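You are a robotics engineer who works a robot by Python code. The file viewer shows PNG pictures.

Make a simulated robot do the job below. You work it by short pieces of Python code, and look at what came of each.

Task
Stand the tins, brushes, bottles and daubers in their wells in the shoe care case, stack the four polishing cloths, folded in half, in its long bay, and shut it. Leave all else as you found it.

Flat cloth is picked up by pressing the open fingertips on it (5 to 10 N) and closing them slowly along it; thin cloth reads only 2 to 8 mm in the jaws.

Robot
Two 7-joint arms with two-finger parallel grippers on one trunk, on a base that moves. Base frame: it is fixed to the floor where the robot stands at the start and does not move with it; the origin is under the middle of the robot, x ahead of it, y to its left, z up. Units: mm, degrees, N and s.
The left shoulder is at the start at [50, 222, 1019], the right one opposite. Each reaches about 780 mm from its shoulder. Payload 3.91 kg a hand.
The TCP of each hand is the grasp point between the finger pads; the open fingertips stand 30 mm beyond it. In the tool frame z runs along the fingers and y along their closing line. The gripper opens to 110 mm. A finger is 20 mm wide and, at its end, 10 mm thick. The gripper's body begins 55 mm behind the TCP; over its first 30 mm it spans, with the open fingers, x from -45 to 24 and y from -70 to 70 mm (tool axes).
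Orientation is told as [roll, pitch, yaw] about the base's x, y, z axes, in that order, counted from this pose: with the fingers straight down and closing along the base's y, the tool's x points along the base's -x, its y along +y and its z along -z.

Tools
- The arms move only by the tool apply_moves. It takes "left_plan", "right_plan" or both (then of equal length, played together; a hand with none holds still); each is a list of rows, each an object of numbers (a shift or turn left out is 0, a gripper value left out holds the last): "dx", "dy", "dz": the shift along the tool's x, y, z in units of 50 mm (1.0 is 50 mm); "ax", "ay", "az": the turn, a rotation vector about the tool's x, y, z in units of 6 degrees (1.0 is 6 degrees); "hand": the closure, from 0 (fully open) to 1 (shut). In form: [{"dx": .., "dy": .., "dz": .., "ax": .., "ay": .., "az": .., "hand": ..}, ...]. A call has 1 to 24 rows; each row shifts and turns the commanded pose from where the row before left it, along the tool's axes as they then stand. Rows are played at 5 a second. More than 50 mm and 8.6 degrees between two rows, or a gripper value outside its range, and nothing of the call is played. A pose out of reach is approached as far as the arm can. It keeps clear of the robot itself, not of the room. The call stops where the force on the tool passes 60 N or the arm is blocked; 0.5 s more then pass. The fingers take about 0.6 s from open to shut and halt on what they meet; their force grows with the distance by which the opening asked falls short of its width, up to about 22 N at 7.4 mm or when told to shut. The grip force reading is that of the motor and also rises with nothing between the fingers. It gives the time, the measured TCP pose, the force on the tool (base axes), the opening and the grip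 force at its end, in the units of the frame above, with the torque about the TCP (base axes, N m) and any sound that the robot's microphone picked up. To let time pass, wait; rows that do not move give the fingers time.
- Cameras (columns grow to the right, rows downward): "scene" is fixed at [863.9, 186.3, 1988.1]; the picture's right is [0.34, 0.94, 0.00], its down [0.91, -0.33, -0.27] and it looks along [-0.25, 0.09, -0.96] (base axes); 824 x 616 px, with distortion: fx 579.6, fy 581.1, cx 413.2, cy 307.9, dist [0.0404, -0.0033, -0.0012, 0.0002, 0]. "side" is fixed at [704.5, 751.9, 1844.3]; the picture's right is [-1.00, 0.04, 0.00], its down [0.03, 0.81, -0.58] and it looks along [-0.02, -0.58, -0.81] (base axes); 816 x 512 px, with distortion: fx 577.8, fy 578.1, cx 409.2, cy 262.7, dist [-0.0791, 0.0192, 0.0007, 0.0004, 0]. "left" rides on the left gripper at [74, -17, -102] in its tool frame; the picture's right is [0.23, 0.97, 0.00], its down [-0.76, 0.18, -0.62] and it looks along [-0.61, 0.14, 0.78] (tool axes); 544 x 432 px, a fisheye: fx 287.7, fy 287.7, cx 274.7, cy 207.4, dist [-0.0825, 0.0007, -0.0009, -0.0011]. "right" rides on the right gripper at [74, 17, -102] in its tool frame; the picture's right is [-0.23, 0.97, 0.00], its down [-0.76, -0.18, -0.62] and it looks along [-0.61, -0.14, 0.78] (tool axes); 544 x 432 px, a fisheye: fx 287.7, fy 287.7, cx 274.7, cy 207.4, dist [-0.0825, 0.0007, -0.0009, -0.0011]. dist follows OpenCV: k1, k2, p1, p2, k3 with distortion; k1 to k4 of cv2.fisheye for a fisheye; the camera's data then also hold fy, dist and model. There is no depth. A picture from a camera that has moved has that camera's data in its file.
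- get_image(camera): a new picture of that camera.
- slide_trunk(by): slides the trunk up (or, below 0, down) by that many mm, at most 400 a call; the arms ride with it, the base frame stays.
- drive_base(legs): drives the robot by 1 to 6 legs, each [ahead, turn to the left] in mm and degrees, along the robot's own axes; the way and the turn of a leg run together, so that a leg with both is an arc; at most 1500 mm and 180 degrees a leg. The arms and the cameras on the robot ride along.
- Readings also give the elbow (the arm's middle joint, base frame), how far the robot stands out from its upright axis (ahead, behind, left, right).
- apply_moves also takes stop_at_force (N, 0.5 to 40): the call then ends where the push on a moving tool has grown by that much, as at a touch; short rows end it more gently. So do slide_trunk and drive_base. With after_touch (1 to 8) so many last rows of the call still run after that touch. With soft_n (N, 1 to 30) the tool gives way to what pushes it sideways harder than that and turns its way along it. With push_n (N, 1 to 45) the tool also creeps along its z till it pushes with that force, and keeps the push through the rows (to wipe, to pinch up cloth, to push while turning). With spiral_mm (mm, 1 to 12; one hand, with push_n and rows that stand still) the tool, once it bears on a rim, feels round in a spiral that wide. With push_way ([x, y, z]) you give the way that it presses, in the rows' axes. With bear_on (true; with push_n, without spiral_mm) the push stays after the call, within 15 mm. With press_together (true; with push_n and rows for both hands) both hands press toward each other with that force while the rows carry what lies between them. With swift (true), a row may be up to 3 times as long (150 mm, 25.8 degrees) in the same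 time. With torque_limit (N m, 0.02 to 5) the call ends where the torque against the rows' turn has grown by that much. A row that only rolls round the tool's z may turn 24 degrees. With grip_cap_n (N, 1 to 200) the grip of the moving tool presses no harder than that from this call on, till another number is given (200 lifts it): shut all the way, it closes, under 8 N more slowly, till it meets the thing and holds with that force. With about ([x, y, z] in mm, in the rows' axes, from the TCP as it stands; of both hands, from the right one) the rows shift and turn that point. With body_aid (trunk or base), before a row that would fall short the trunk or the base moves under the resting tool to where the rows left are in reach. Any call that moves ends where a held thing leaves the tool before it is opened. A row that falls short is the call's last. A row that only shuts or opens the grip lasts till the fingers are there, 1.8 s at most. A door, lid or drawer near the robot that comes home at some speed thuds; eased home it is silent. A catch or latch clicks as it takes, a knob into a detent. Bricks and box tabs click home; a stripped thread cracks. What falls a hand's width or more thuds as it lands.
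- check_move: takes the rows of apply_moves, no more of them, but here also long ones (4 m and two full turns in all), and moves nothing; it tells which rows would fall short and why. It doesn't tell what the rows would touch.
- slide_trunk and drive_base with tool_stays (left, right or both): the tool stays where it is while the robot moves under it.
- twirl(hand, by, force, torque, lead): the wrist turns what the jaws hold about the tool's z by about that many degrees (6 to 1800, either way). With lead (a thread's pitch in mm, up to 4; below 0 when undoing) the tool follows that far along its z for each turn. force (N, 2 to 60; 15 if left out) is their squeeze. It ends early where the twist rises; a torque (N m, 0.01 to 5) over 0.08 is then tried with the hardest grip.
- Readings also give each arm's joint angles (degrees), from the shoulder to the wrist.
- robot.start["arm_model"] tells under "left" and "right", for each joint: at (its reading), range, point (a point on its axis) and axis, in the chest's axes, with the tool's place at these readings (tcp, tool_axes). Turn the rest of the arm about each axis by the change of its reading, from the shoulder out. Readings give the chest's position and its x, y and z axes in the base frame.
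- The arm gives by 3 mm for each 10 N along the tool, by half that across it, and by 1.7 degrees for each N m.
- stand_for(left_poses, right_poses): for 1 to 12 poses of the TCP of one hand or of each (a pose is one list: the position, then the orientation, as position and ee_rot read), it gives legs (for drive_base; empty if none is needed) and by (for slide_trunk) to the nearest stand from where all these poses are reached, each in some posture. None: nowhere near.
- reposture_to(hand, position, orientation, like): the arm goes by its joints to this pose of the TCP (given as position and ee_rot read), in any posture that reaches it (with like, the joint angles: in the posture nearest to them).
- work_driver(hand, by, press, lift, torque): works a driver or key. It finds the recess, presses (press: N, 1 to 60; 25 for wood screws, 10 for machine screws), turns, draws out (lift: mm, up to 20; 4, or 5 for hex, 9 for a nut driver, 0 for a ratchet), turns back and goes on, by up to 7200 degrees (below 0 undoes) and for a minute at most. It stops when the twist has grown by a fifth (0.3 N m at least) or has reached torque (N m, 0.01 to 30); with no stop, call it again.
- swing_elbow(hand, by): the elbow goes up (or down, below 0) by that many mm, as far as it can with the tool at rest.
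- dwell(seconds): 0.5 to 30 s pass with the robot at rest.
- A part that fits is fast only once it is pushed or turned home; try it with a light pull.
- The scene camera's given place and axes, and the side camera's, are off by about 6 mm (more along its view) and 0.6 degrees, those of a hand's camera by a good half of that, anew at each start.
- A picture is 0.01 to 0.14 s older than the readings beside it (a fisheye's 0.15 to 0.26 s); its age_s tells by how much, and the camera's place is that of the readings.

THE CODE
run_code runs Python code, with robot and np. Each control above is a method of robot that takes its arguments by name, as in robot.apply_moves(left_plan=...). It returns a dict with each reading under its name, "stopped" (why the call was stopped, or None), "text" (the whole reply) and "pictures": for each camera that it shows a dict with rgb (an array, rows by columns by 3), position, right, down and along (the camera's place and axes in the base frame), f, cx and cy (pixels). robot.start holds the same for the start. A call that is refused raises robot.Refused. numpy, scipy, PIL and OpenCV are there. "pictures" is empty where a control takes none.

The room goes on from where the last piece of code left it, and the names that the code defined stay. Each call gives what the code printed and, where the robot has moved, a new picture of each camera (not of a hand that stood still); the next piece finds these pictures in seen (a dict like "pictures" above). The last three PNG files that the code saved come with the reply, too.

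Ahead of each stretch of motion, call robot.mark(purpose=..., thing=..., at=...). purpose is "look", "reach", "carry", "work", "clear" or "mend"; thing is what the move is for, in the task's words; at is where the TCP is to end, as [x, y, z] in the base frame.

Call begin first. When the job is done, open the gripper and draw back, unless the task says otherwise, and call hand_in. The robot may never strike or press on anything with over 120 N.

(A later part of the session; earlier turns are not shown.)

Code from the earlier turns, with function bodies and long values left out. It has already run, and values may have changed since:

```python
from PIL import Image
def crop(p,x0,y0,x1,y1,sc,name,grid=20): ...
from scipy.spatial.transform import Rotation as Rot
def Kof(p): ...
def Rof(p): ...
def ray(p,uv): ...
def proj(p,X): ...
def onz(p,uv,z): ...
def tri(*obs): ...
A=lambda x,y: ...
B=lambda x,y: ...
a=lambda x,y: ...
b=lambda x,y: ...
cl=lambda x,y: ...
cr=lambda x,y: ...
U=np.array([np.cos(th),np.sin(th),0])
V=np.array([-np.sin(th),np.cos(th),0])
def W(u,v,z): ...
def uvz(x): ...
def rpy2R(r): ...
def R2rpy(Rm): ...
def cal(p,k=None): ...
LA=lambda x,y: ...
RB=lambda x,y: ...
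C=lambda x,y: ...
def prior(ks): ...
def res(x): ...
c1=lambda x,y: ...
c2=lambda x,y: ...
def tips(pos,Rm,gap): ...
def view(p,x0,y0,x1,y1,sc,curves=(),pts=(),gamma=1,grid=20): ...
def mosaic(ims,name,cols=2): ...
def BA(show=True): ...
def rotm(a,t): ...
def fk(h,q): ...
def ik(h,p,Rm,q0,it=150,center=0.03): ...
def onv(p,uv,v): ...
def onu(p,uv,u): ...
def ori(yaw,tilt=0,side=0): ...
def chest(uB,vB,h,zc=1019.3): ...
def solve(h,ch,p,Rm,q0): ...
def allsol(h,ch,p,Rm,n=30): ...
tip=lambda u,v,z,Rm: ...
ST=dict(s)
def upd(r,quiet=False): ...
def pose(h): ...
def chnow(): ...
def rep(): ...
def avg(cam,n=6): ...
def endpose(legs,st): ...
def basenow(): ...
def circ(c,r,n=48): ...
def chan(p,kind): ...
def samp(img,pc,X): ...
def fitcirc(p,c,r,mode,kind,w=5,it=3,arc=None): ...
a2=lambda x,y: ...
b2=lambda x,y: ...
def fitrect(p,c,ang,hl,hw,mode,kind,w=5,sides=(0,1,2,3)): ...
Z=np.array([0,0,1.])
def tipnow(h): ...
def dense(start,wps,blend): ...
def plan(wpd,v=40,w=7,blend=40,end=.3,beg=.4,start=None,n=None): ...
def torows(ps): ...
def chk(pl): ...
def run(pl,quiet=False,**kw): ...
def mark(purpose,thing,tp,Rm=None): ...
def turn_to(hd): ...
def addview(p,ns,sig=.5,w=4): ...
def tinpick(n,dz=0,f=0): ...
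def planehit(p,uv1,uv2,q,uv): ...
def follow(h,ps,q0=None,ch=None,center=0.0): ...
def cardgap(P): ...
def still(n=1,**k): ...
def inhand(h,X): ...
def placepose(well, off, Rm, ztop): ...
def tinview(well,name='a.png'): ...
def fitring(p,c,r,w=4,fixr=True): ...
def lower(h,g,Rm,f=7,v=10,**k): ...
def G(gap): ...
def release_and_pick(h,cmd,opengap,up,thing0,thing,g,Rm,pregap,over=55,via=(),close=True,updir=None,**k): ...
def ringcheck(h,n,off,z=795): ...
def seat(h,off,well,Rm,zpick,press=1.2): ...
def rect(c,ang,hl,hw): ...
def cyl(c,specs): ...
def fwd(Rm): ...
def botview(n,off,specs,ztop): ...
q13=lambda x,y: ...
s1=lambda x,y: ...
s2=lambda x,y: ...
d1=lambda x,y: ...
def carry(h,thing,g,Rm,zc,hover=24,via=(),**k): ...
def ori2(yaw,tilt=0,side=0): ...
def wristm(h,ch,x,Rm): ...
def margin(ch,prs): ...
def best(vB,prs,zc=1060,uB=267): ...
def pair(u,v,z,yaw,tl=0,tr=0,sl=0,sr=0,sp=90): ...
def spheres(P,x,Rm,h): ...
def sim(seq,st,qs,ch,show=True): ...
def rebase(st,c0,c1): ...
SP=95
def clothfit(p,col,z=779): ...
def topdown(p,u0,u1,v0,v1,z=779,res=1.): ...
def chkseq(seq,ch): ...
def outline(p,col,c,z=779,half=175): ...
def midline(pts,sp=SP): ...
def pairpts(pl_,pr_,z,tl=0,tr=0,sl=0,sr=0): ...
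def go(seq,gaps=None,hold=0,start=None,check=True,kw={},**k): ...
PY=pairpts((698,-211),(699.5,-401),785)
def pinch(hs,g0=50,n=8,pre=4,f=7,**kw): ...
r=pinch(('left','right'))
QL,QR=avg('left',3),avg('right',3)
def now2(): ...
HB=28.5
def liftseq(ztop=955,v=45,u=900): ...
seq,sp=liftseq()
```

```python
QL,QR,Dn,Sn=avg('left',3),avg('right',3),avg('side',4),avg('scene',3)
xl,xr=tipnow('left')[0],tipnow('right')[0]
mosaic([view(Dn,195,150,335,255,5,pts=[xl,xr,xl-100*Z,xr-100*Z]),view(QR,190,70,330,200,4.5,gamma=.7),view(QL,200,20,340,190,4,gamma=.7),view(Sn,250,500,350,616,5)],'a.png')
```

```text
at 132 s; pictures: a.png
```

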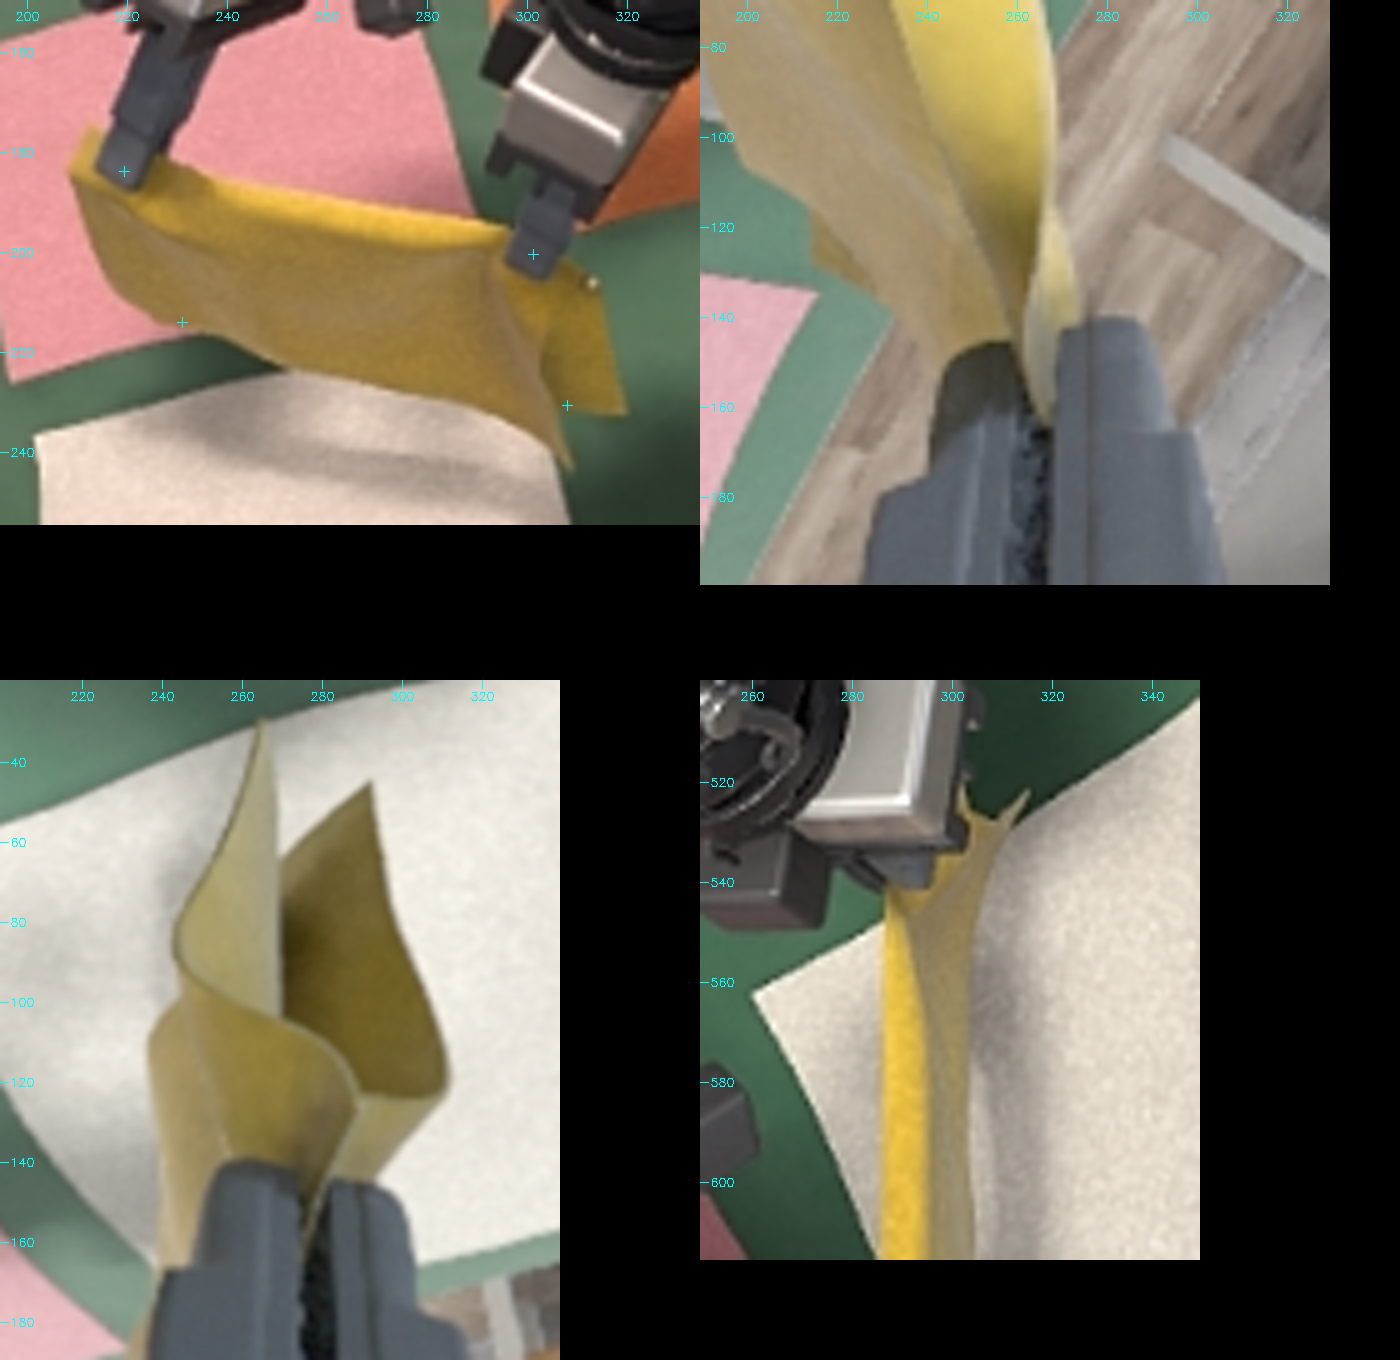

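```python
r=turn_to(HB)
upd(robot.dwell(seconds=0.5),True);rep()
QL,QR,Dn,Sn=avg('left',1),avg('right',1),avg('side',1),avg('scene',1)
xl,xr=tipnow('left')[0],tipnow('right')[0];ps=[xl,xr,xl-105*Z,xr-105*Z]
mosaic([view(Dn,200,270,420,440,3,pts=ps),view(Sn,360,350,560,560,3,pts=ps),view(QL,150,0,400,200,2.6,gamma=.7),view(QR,130,0,380,200,2.6,gamma=.7)],'a.png')
```

```text
t 134.3 stopped None | chest [ 265.  -190.6 1084.8] head 29.05 [311.9, -105.5, 46.0]
  left tip [805.2  50.  951. ] rpy [11.1, -21.3, 13.4] F [-0.5 -1.1 -0.4] gap 2.3 gf 21.3 q [ 99  -1 -91  60  78 -81  32] el [ 470.  148. 1130.]
  right tip [993.6  50.7 949.6] rpy [33.8, -18.3, 5.6] F [ 1.3  1.3 -3.2] gap 2.7 gf 10.0 q [ 95   8 -97  22 106 -55  46] el [ 687. -236. 1109.]
t 134.9 stopped None | chest [ 265.  -190.7 1084.8] head 29.07 [311.9, -105.5, 46.0]
  left tip [805.1  50.  950.9] rpy [11.1, -21.3, 13.4] F [-0.6 -1.2 -0.6] gap 2.3 gf 20.8 q [ 99  -1 -91  60  78 -81  32] el [ 470.  148. 1130.]
  right tip [993.6  50.7 949.5] rpy [33.8, -18.2, 5.6] F [ 1.3  1.3 -3.2] gap 2.7 gf 9.3 q [ 95   8 -97  22 106 -55  46] el [ 687. -236. 1109.]
at 135 s; pictures: scene, right, left, side, a.png
```

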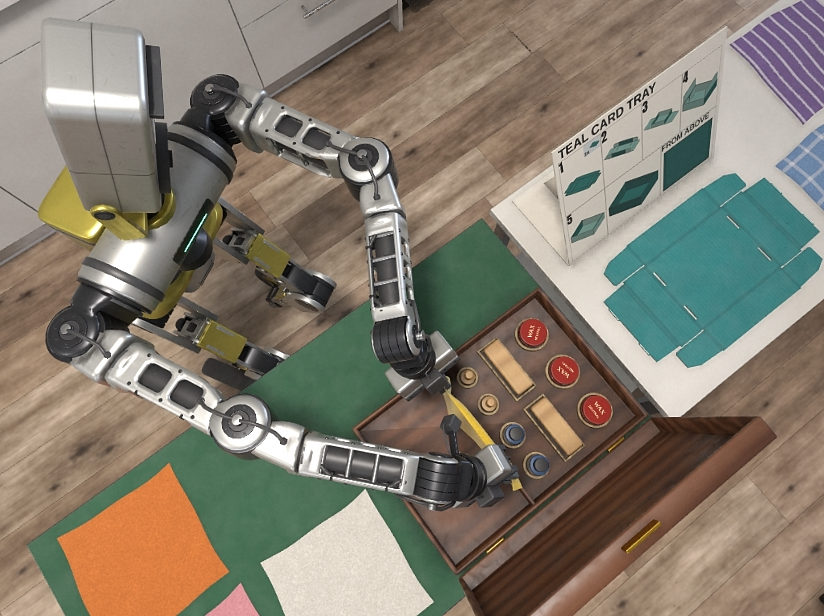

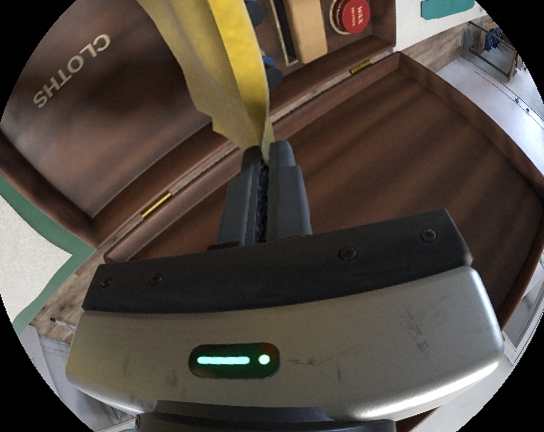

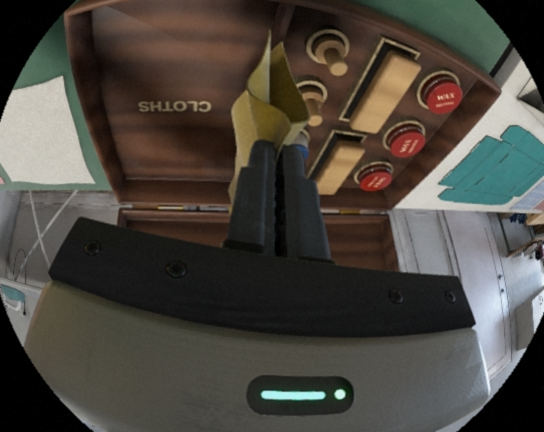

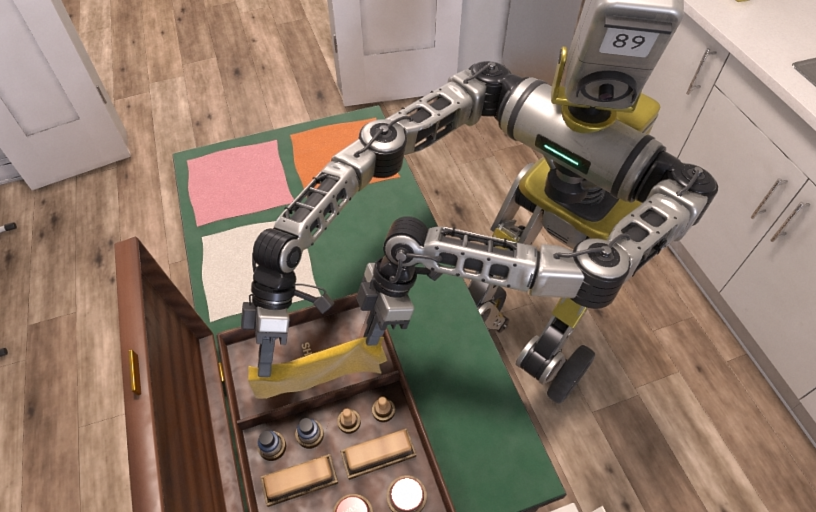

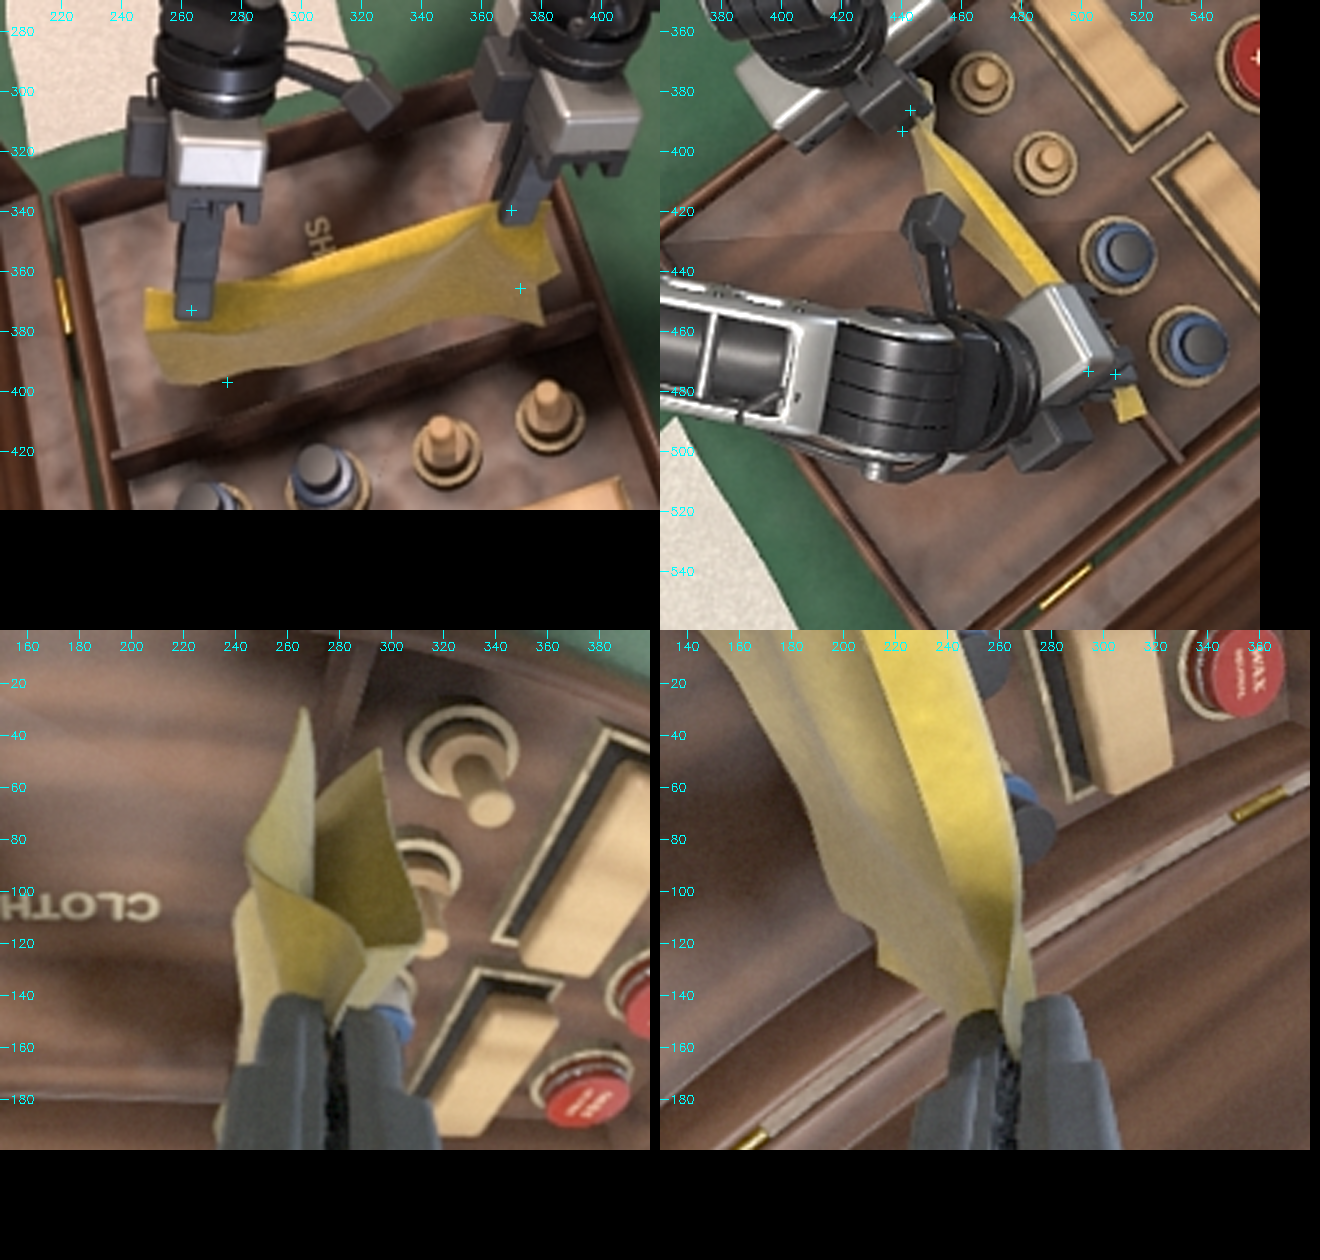

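```python
def layseq(sp,zf=786,u=902,dv=0,t=22):
    return [pair(u,47+dv,zf+109,0,t,t,10,32,sp),pair(u,15+dv,zf+86,0,t,t,12,30,sp),pair(u,-25+dv,zf+52,0,t,t,14,28,sp),pair(u,-55+dv,zf+13,0,t,t,15,25,sp)]
mark('carry','polishing cloth',W(996,-55,799),ori2(0,22,25))
go(layseq(sp),hold=2,v=16,blend=20)
def bayview(name='a.png',z=790,hands=True):
    Dn,Sn=avg('side',2),avg('scene',2);ims=[topdown(Dn,740,1100,-170,110,z,.55)[0],topdown(Sn,740,1100,-170,110,z,.55)[0]]
    mosaic(ims,name);return Dn,Sn
Dn,Sn=bayview()
```

```text
>> ['left_mean force: [-0.74, -0.14, 1.11]', 'right_mean force: [0.39, 1.76, -2.24]', "left joints allow a turn about the tool's z of: [210.0, -140.0]", "right joints allow a turn about the tool's z of: [120.0, -220.0]", 'stops so far: 1']
t 138.8 stopped None | chest [ 264.9 -190.7 1084.8] head 29.07 [311.9, -105.5, 46.0]
  left tip [808.  -55.2 798.8] rpy [15.9, -21.5, 10.9] F [-0.8  0.   1.2] gap 2.3 gf 21.7 q [  84  -19 -102   50   65  -72   44] el [ 495.   60. 1051.]
  right tip [996.  -55.2 799.8] rpy [26.9, -19.9, 7.1] F [ 0.7  1.8 -2.4] gap 2.7 gf 9.7 q [  85   28 -105   48   97  -42   54] el [ 713. -336. 1058.]
at 139 s; pictures: scene, right, left, side, a.png
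```

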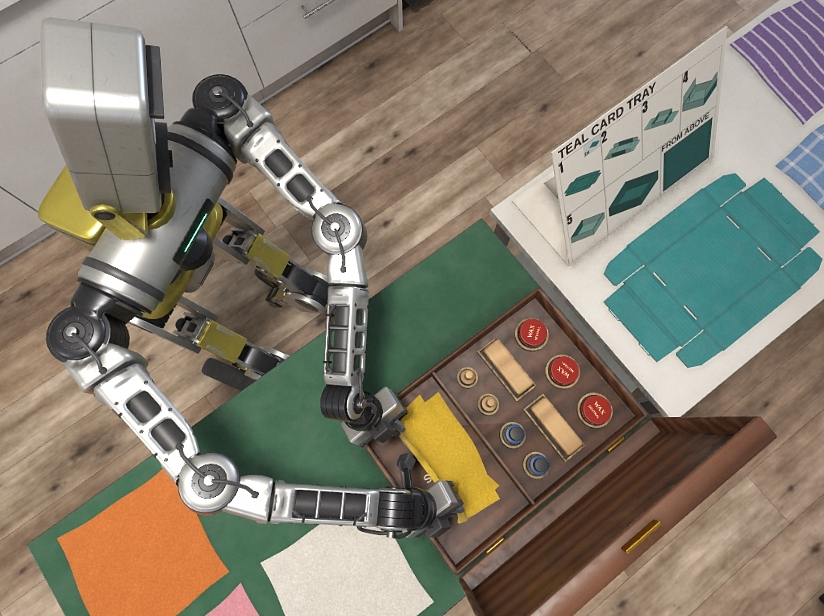

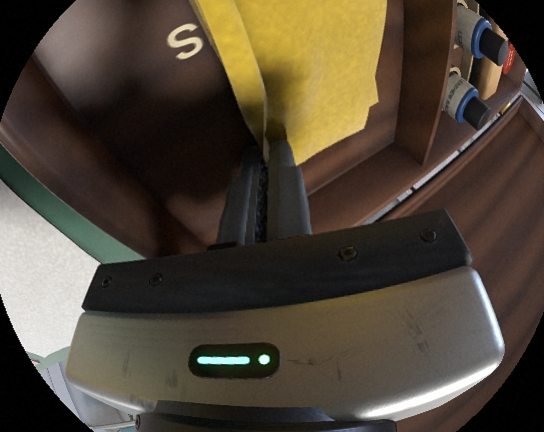

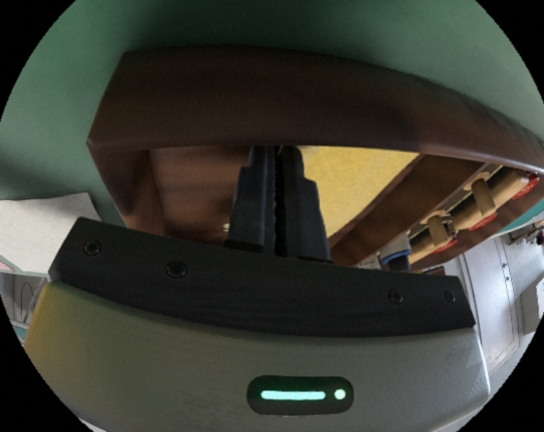

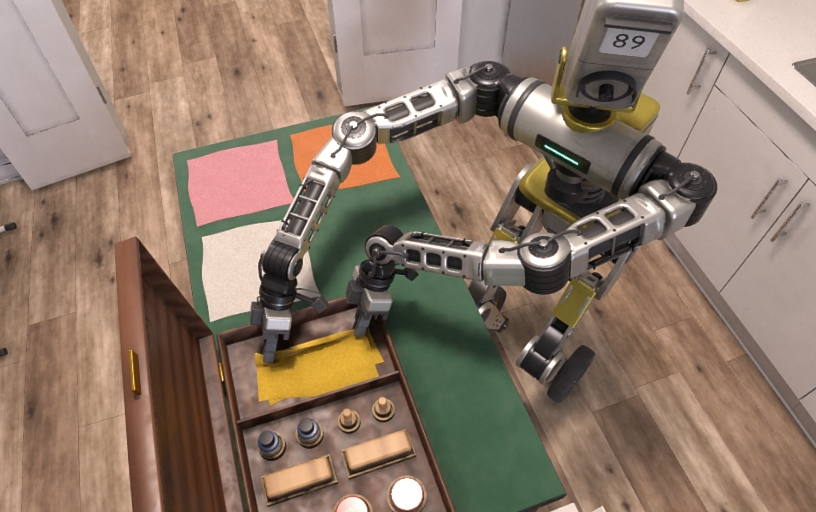

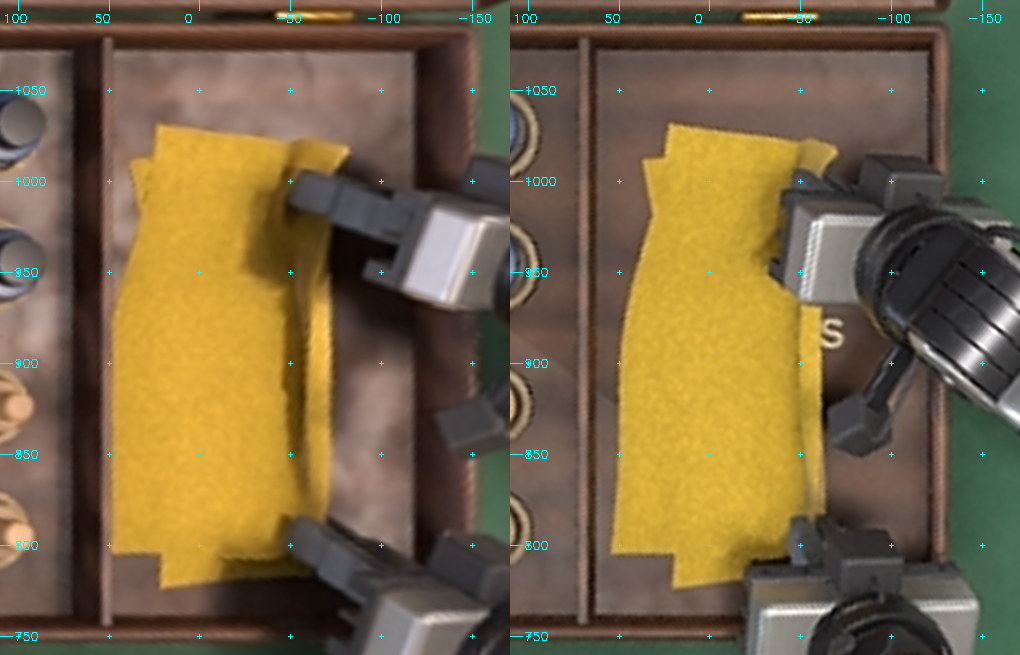

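```python
def letgo(opengap=24,back=85):
    cur=now2();mark('clear','polishing cloth',cur['right'][0]-back*cur['right'][1][:,2],cur['right'][1])
    run({h:still(1,hand=G(opengap)) for h in cur},True)
    seq=[{h:(x-25*Rm[:,2]-4*V,Rm) for h,(x,Rm) in cur.items()},{h:(x-back*Rm[:,2],Rm) for h,(x,Rm) in cur.items()}]
    return go(seq,hold=1,v=28,blend=12)
letgo();Dn,Sn=bayview()
```

```text
>> ['left_mean force: [-0.58, -0.49, 0.78]', 'right_mean force: [0.43, 2.11, -1.83]', "left joints allow a turn about the tool's z of: [210.0, -140.0]", "right joints allow a turn about the tool's z of: [120.0, -220.0]", 'stops so far: 1']
  >> ["left joints allow a turn about the tool's z of: [220.0, -140.0]", "right joints allow a turn about the tool's z of: [100.0, -230.0]", 'stops so far: 1']
t 141.1 stopped None | chest [ 265.  -190.7 1083.1] head 29.07 [311.9, -105.5, 46.0]
  left tip [776.  -74.7 874.8] rpy [15.9, -21.5, 11.0] F [-0.4 -1.2 -2. ] gap 24.2 gf 0.0 q [ 93 -15 -97  65  70 -81  51] el [ 493.   81. 1098.]
  right tip [964.4 -88.8 870. ] rpy [26.7, -19.9, 7.2] F [ 2.5  1.2 -3.5] gap 23.8 gf 0.0 q [  98   40 -109   70   92  -46   66] el [ 711. -401. 1109.]
at 141 s; pictures: scene, right, left, side, a.png
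```

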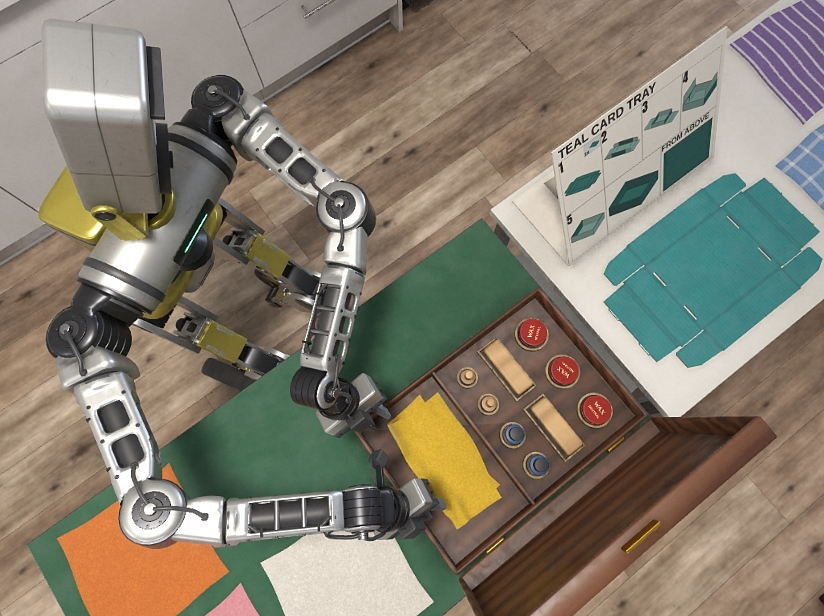

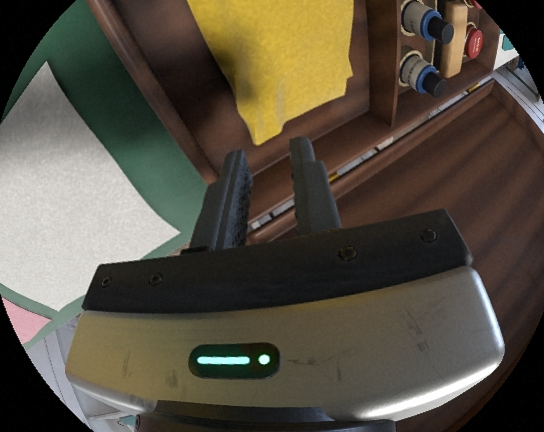

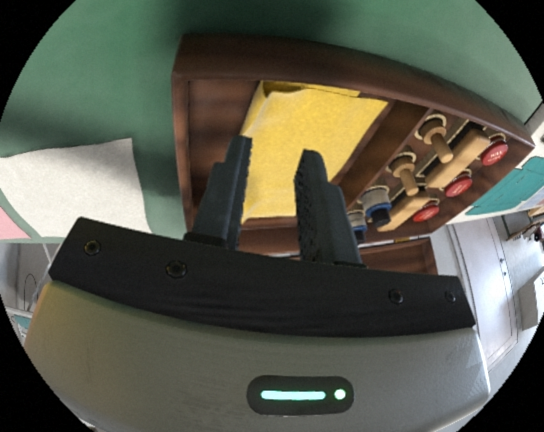

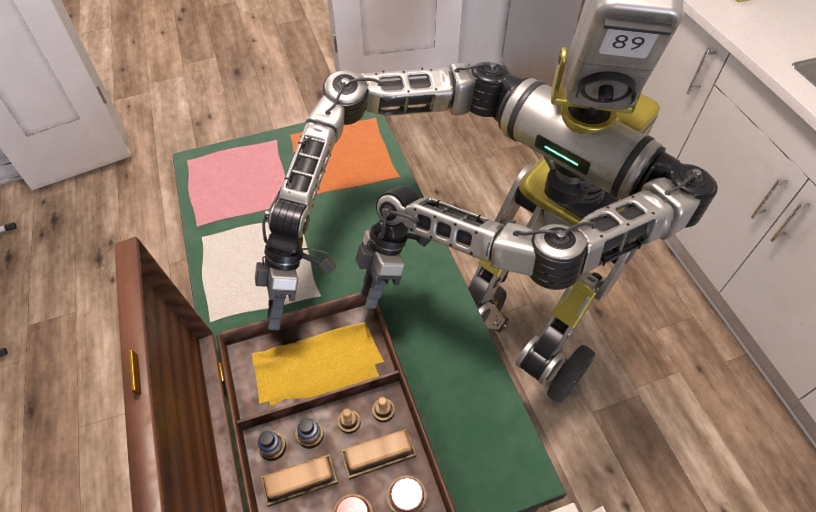

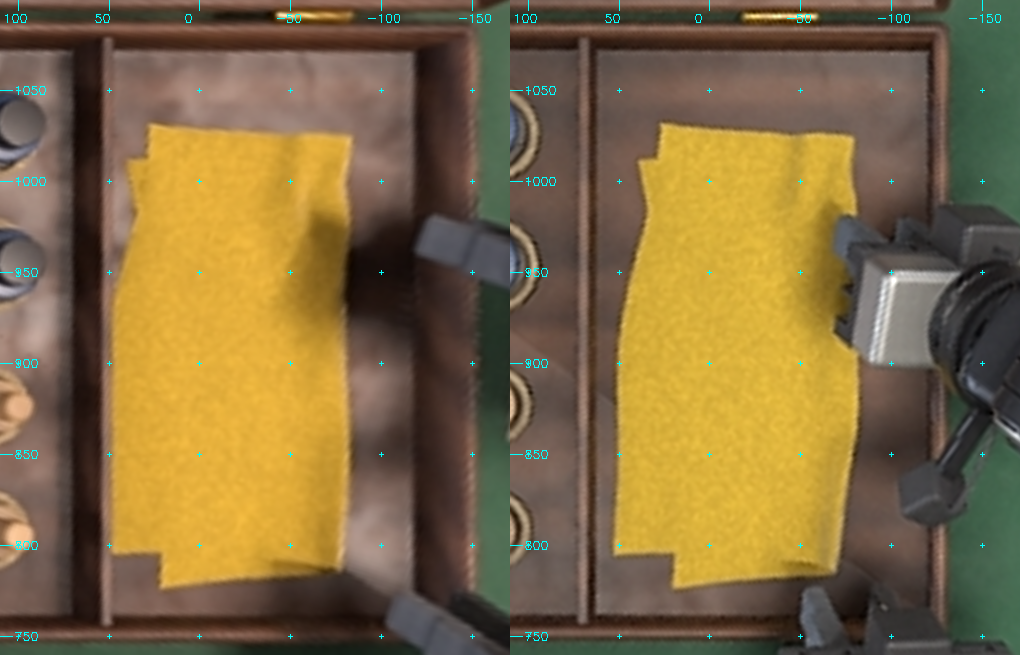

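```python
c,Rc=chnow()
preL=rebase(pair(760,-303,900,-90,sp=SP),chest(265,-190.7,-6,c[2]),chnow())['left'];print(uvz(preL[0]))
Rs=ori2(-90);gs=W(860,-42,802)
mark('mend','polishing cloth',gs-8*Z,Rs)
xl,Rl=tipnow('left')
pl=plan({'right':[(W(880,-50,862),ori2(-80,3,3),80),(gs,Rs,80)],'left':[preL+(44,),preL+(44,)]},blend=[25],v=35);c_=chk(pl);print(c_)
st=now2();qs={h:ST[h+'_joint angles'] for h in st};_=sim([{'right':(W(880,-50,862),ori2(-80,3,3)),'left':preL},{'right':(gs,Rs),'left':preL}],st,qs,chnow())
if 'short' not in c_:
    for h in('left','right'): pl[h]+=still(1)
    run(pl)
```

```text
[680.1  79.5 900. ]
every row is in reach
r [880. -50. 862.] [  98   15 -112   47  105  -82  139] e0 el[ 700. -273. 1119.] l [680.  79. 900.] [ 95  15 -90  77  94 -92 -22] e0 el[ 428.  220. 1107.] gap 45
r [860. -42. 802.] [  93   16 -112   49  106  -76  150] e0 el[ 702. -274. 1089.] l [680.  79. 900.] [ 95  15 -90  77  94 -92 -22] e0 el[ 428.  220. 1107.] gap 115
  >> ["left joints allow a turn about the tool's z of: [150.0, -190.0]", "right joints allow a turn about the tool's z of: [20.0, -320.0]", 'stops so far: 1']
t 144.5 stopped None | chest [ 265.  -190.7 1082.7] head 29.07 [311.9, -105.5, 46.0]
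  left tip [680.1  79.  899.5] rpy [0.1, 0.1, -38.0] F [ 0.4 -2.1  0. ] gap 44.5 gf 0.0 q [ 94  15 -89  77  93 -93 -22] el [ 429.  219. 1104.]
  right tip [859.7 -42.3 801.8] rpy [0.1, 0.0, -73.0] F [ 2.3 -0.2 -0.7] gap 79.6 gf 0.1 q [  93   16 -113   50  106  -75  150] el [ 702. -275. 1089.]
at 145 s; pictures: scene, right, left, side
```

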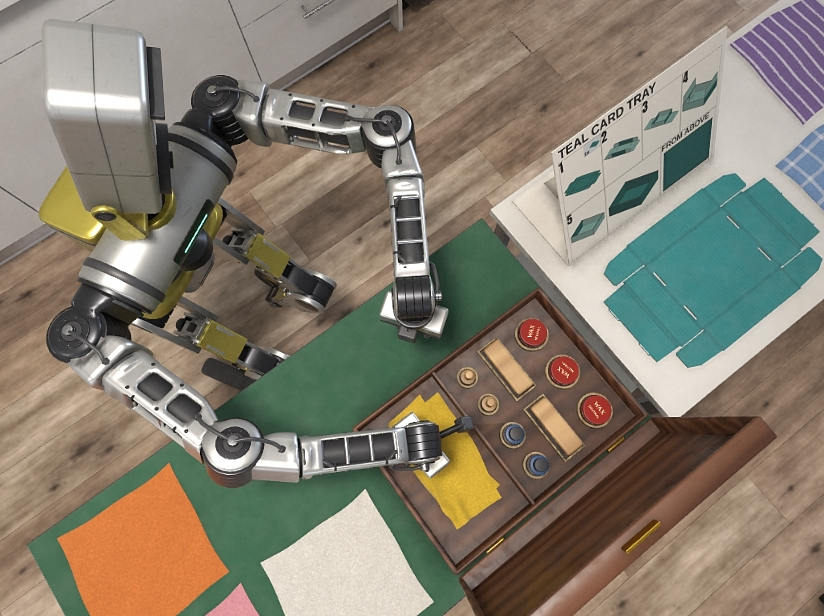

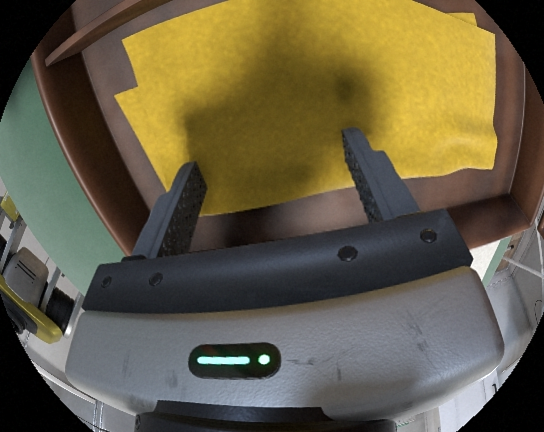

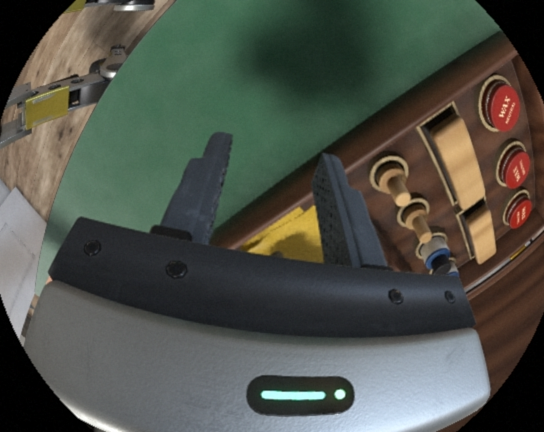

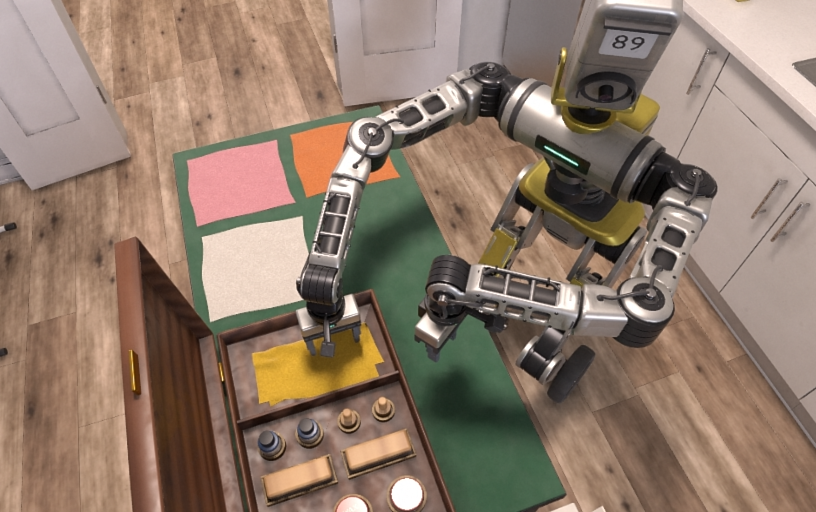

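```python
def slide(h,d,dyaw,n,pre=0,f=4,**kw):
    x,Rm=tipnow(h);ps=[(x+d*t,Rot.from_euler('z',dyaw*t,degrees=True).as_matrix()@Rm) for t in np.linspace(0,1,n+1)]
    return run({h:still(pre)+torows(ps)+still(1)},push_n=f,**kw)
slide('right',-3*U-13*V,4,4,pre=4)
QR=avg('right',2);Dn,Sn=bayview();Image.fromarray(topdown(QR,740,1100,-170,110,790,.55)[0]).save('b.png')
```

```text
>> ["right joints allow a turn about the tool's z of: [30.0, -320.0]", 'stops so far: 1']
t 146.8 stopped None | chest [ 264.5 -190.8 1082.7] head 29.07 [311.9, -105.5, 46.0]
  left tip [679.1  78.9 899.6] rpy [0.1, 0.1, -37.9] F [ 0.3 -2.3  0.1] gap 44.5 gf 0.0 q [ 94  15 -89  77  93 -93 -22] el [ 428.  219. 1104.]
  right tip [857.  -53.9 790. ] rpy [-0.1, 0.3, -68.8] F [2.1 1.5 2.8] gap 79.6 gf 0.0 q [  92   19 -112   53  105  -74  147] el [ 706. -289. 1085.]
at 147 s; pictures: scene, right, side, a.png, b.png
```

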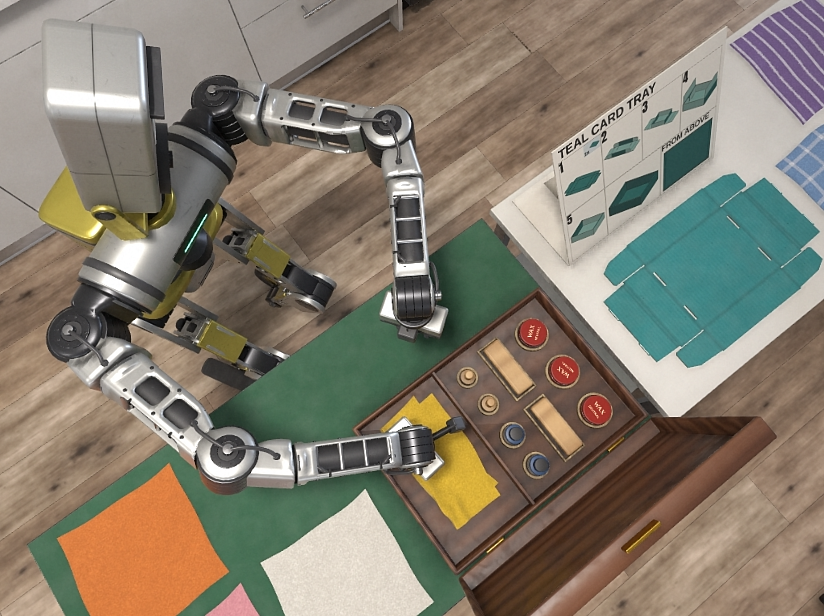

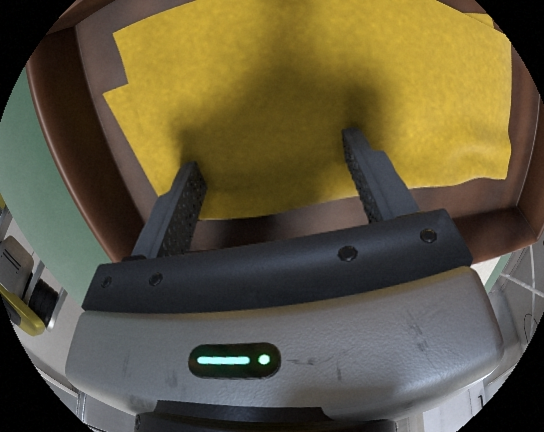

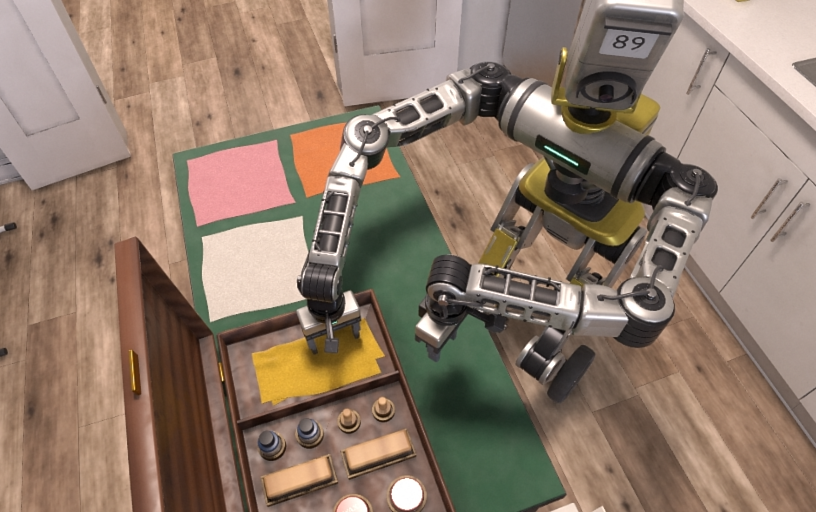

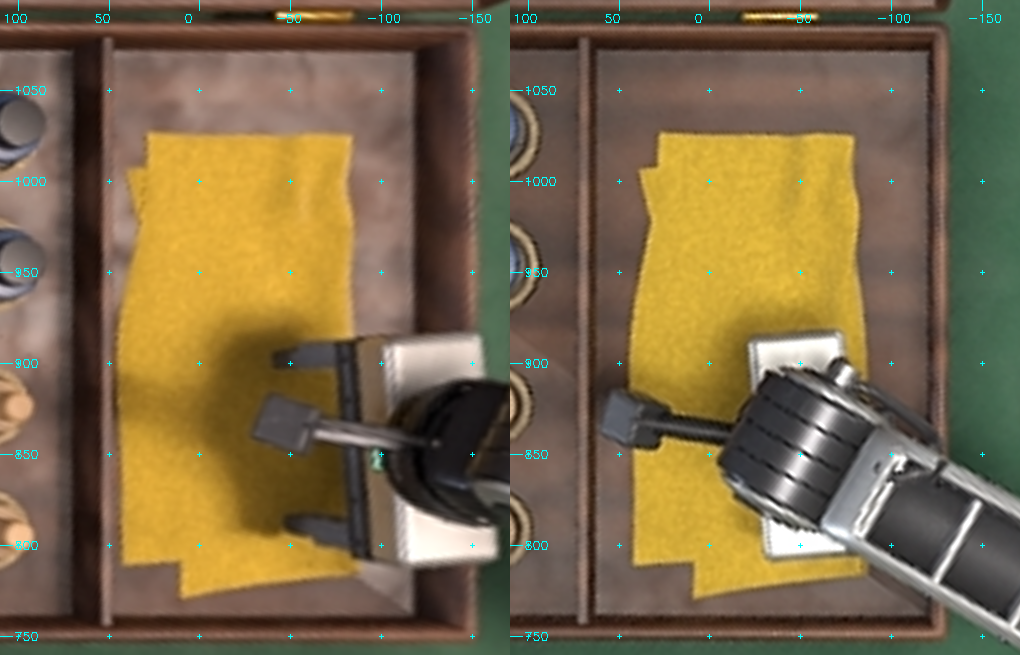

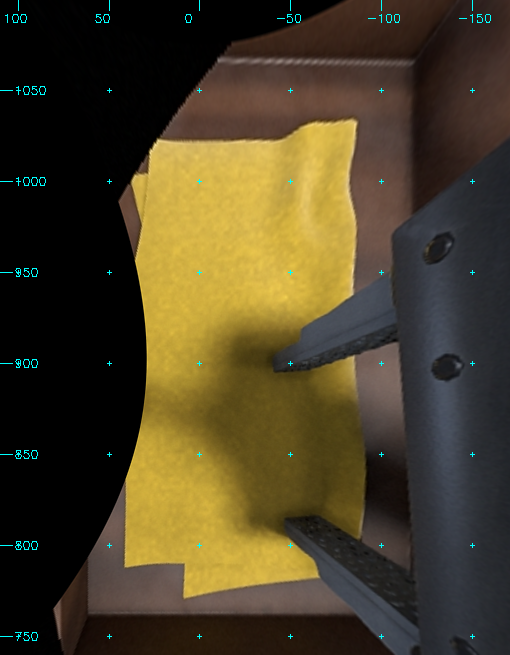

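```python
mark('mend','polishing cloth',W(880,-54,790),ori2(-86))
slide('right',23*U-1*V,-1,4)
Dn,Sn=bayview('b.png')
x,Rm=tipnow('right');Rz_=ori2(-35);Cb=np.array([794.,8.])
gz=W(Cb[0]+11.5,Cb[1]+13.5,803)
mark('mend','polishing cloth',gz-14*Z,Rz_)
xl,Rl=tipnow('left');xl2=xl-60*U+45*V
pl=plan({'right':[(x+22*Z,Rm,80),(gz+6*Z,Rz_,30),(gz,Rz_,30)],'left':[(xl+.2*(xl2-xl),Rl),(xl2,Rl),(xl2,Rl)]},blend=[10,5],v=25);c_=chk(pl);print(c_)
if 'short' not in c_:
    for h in('left','right'): pl[h]+=still(2)
    run(pl)
    QR=avg('right',2);im=topdown(QR,750,880,-60,80,788,.16)[0];Image.fromarray(im).save('a.png')
```

```text
>> ["right joints allow a turn about the tool's z of: [30.0, -310.0]", 'stops so far: 1']
t 148.0 stopped None | chest [ 264.4 -190.8 1082.7] head 29.06 [311.9, -105.5, 46.0]
  left tip [678.9  78.9 899.9] rpy [0.1, 0.1, -37.9] F [ 0.4 -2.2  0.1] gap 44.5 gf 0.0 q [ 94  15 -89  77  93 -93 -22] el [ 428.  219. 1104.]
  right tip [879.1 -55.5 790. ] rpy [-0.1, -0.1, -69.7] F [-1.8  0.5  6.8] gap 79.6 gf 0.1 q [  90   15 -111   43  106  -76  141] el [ 701. -272. 1075.]
every row is in reach
  >> ['left_mean force: [2.31, -0.53, 0.77]', 'right_mean force: [0.52, 1.19, -1.03]', "left joints allow a turn about the tool's z of: [150.0, -190.0]", "right joints allow a turn about the tool's z of: [70.0, -270.0]", 'stops so far: 1']
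t 150.5 stopped None | chest [ 265.  -190.7 1084.7] head 29.07 [311.9, -105.5, 46.0]
  left tip [619.1 123.6 899. ] rpy [0.1, 0.1, -38.0] F [ 1.9 -1.2  0.8] gap 44.5 gf 0.1 q [ 95  30 -91  94  95 -92 -20] el [ 372.  271. 1109.]
  right tip [806.3  21.3 799.3] rpy [0.1, 0.1, -18.3] F [ 0.8  1.  -1.1] gap 30.4 gf 0.1 q [  91    8 -108   49  103  -76  104] el [ 687. -234. 1082.]
at 151 s; pictures: scene, right, left, side, b.png, a.png
```

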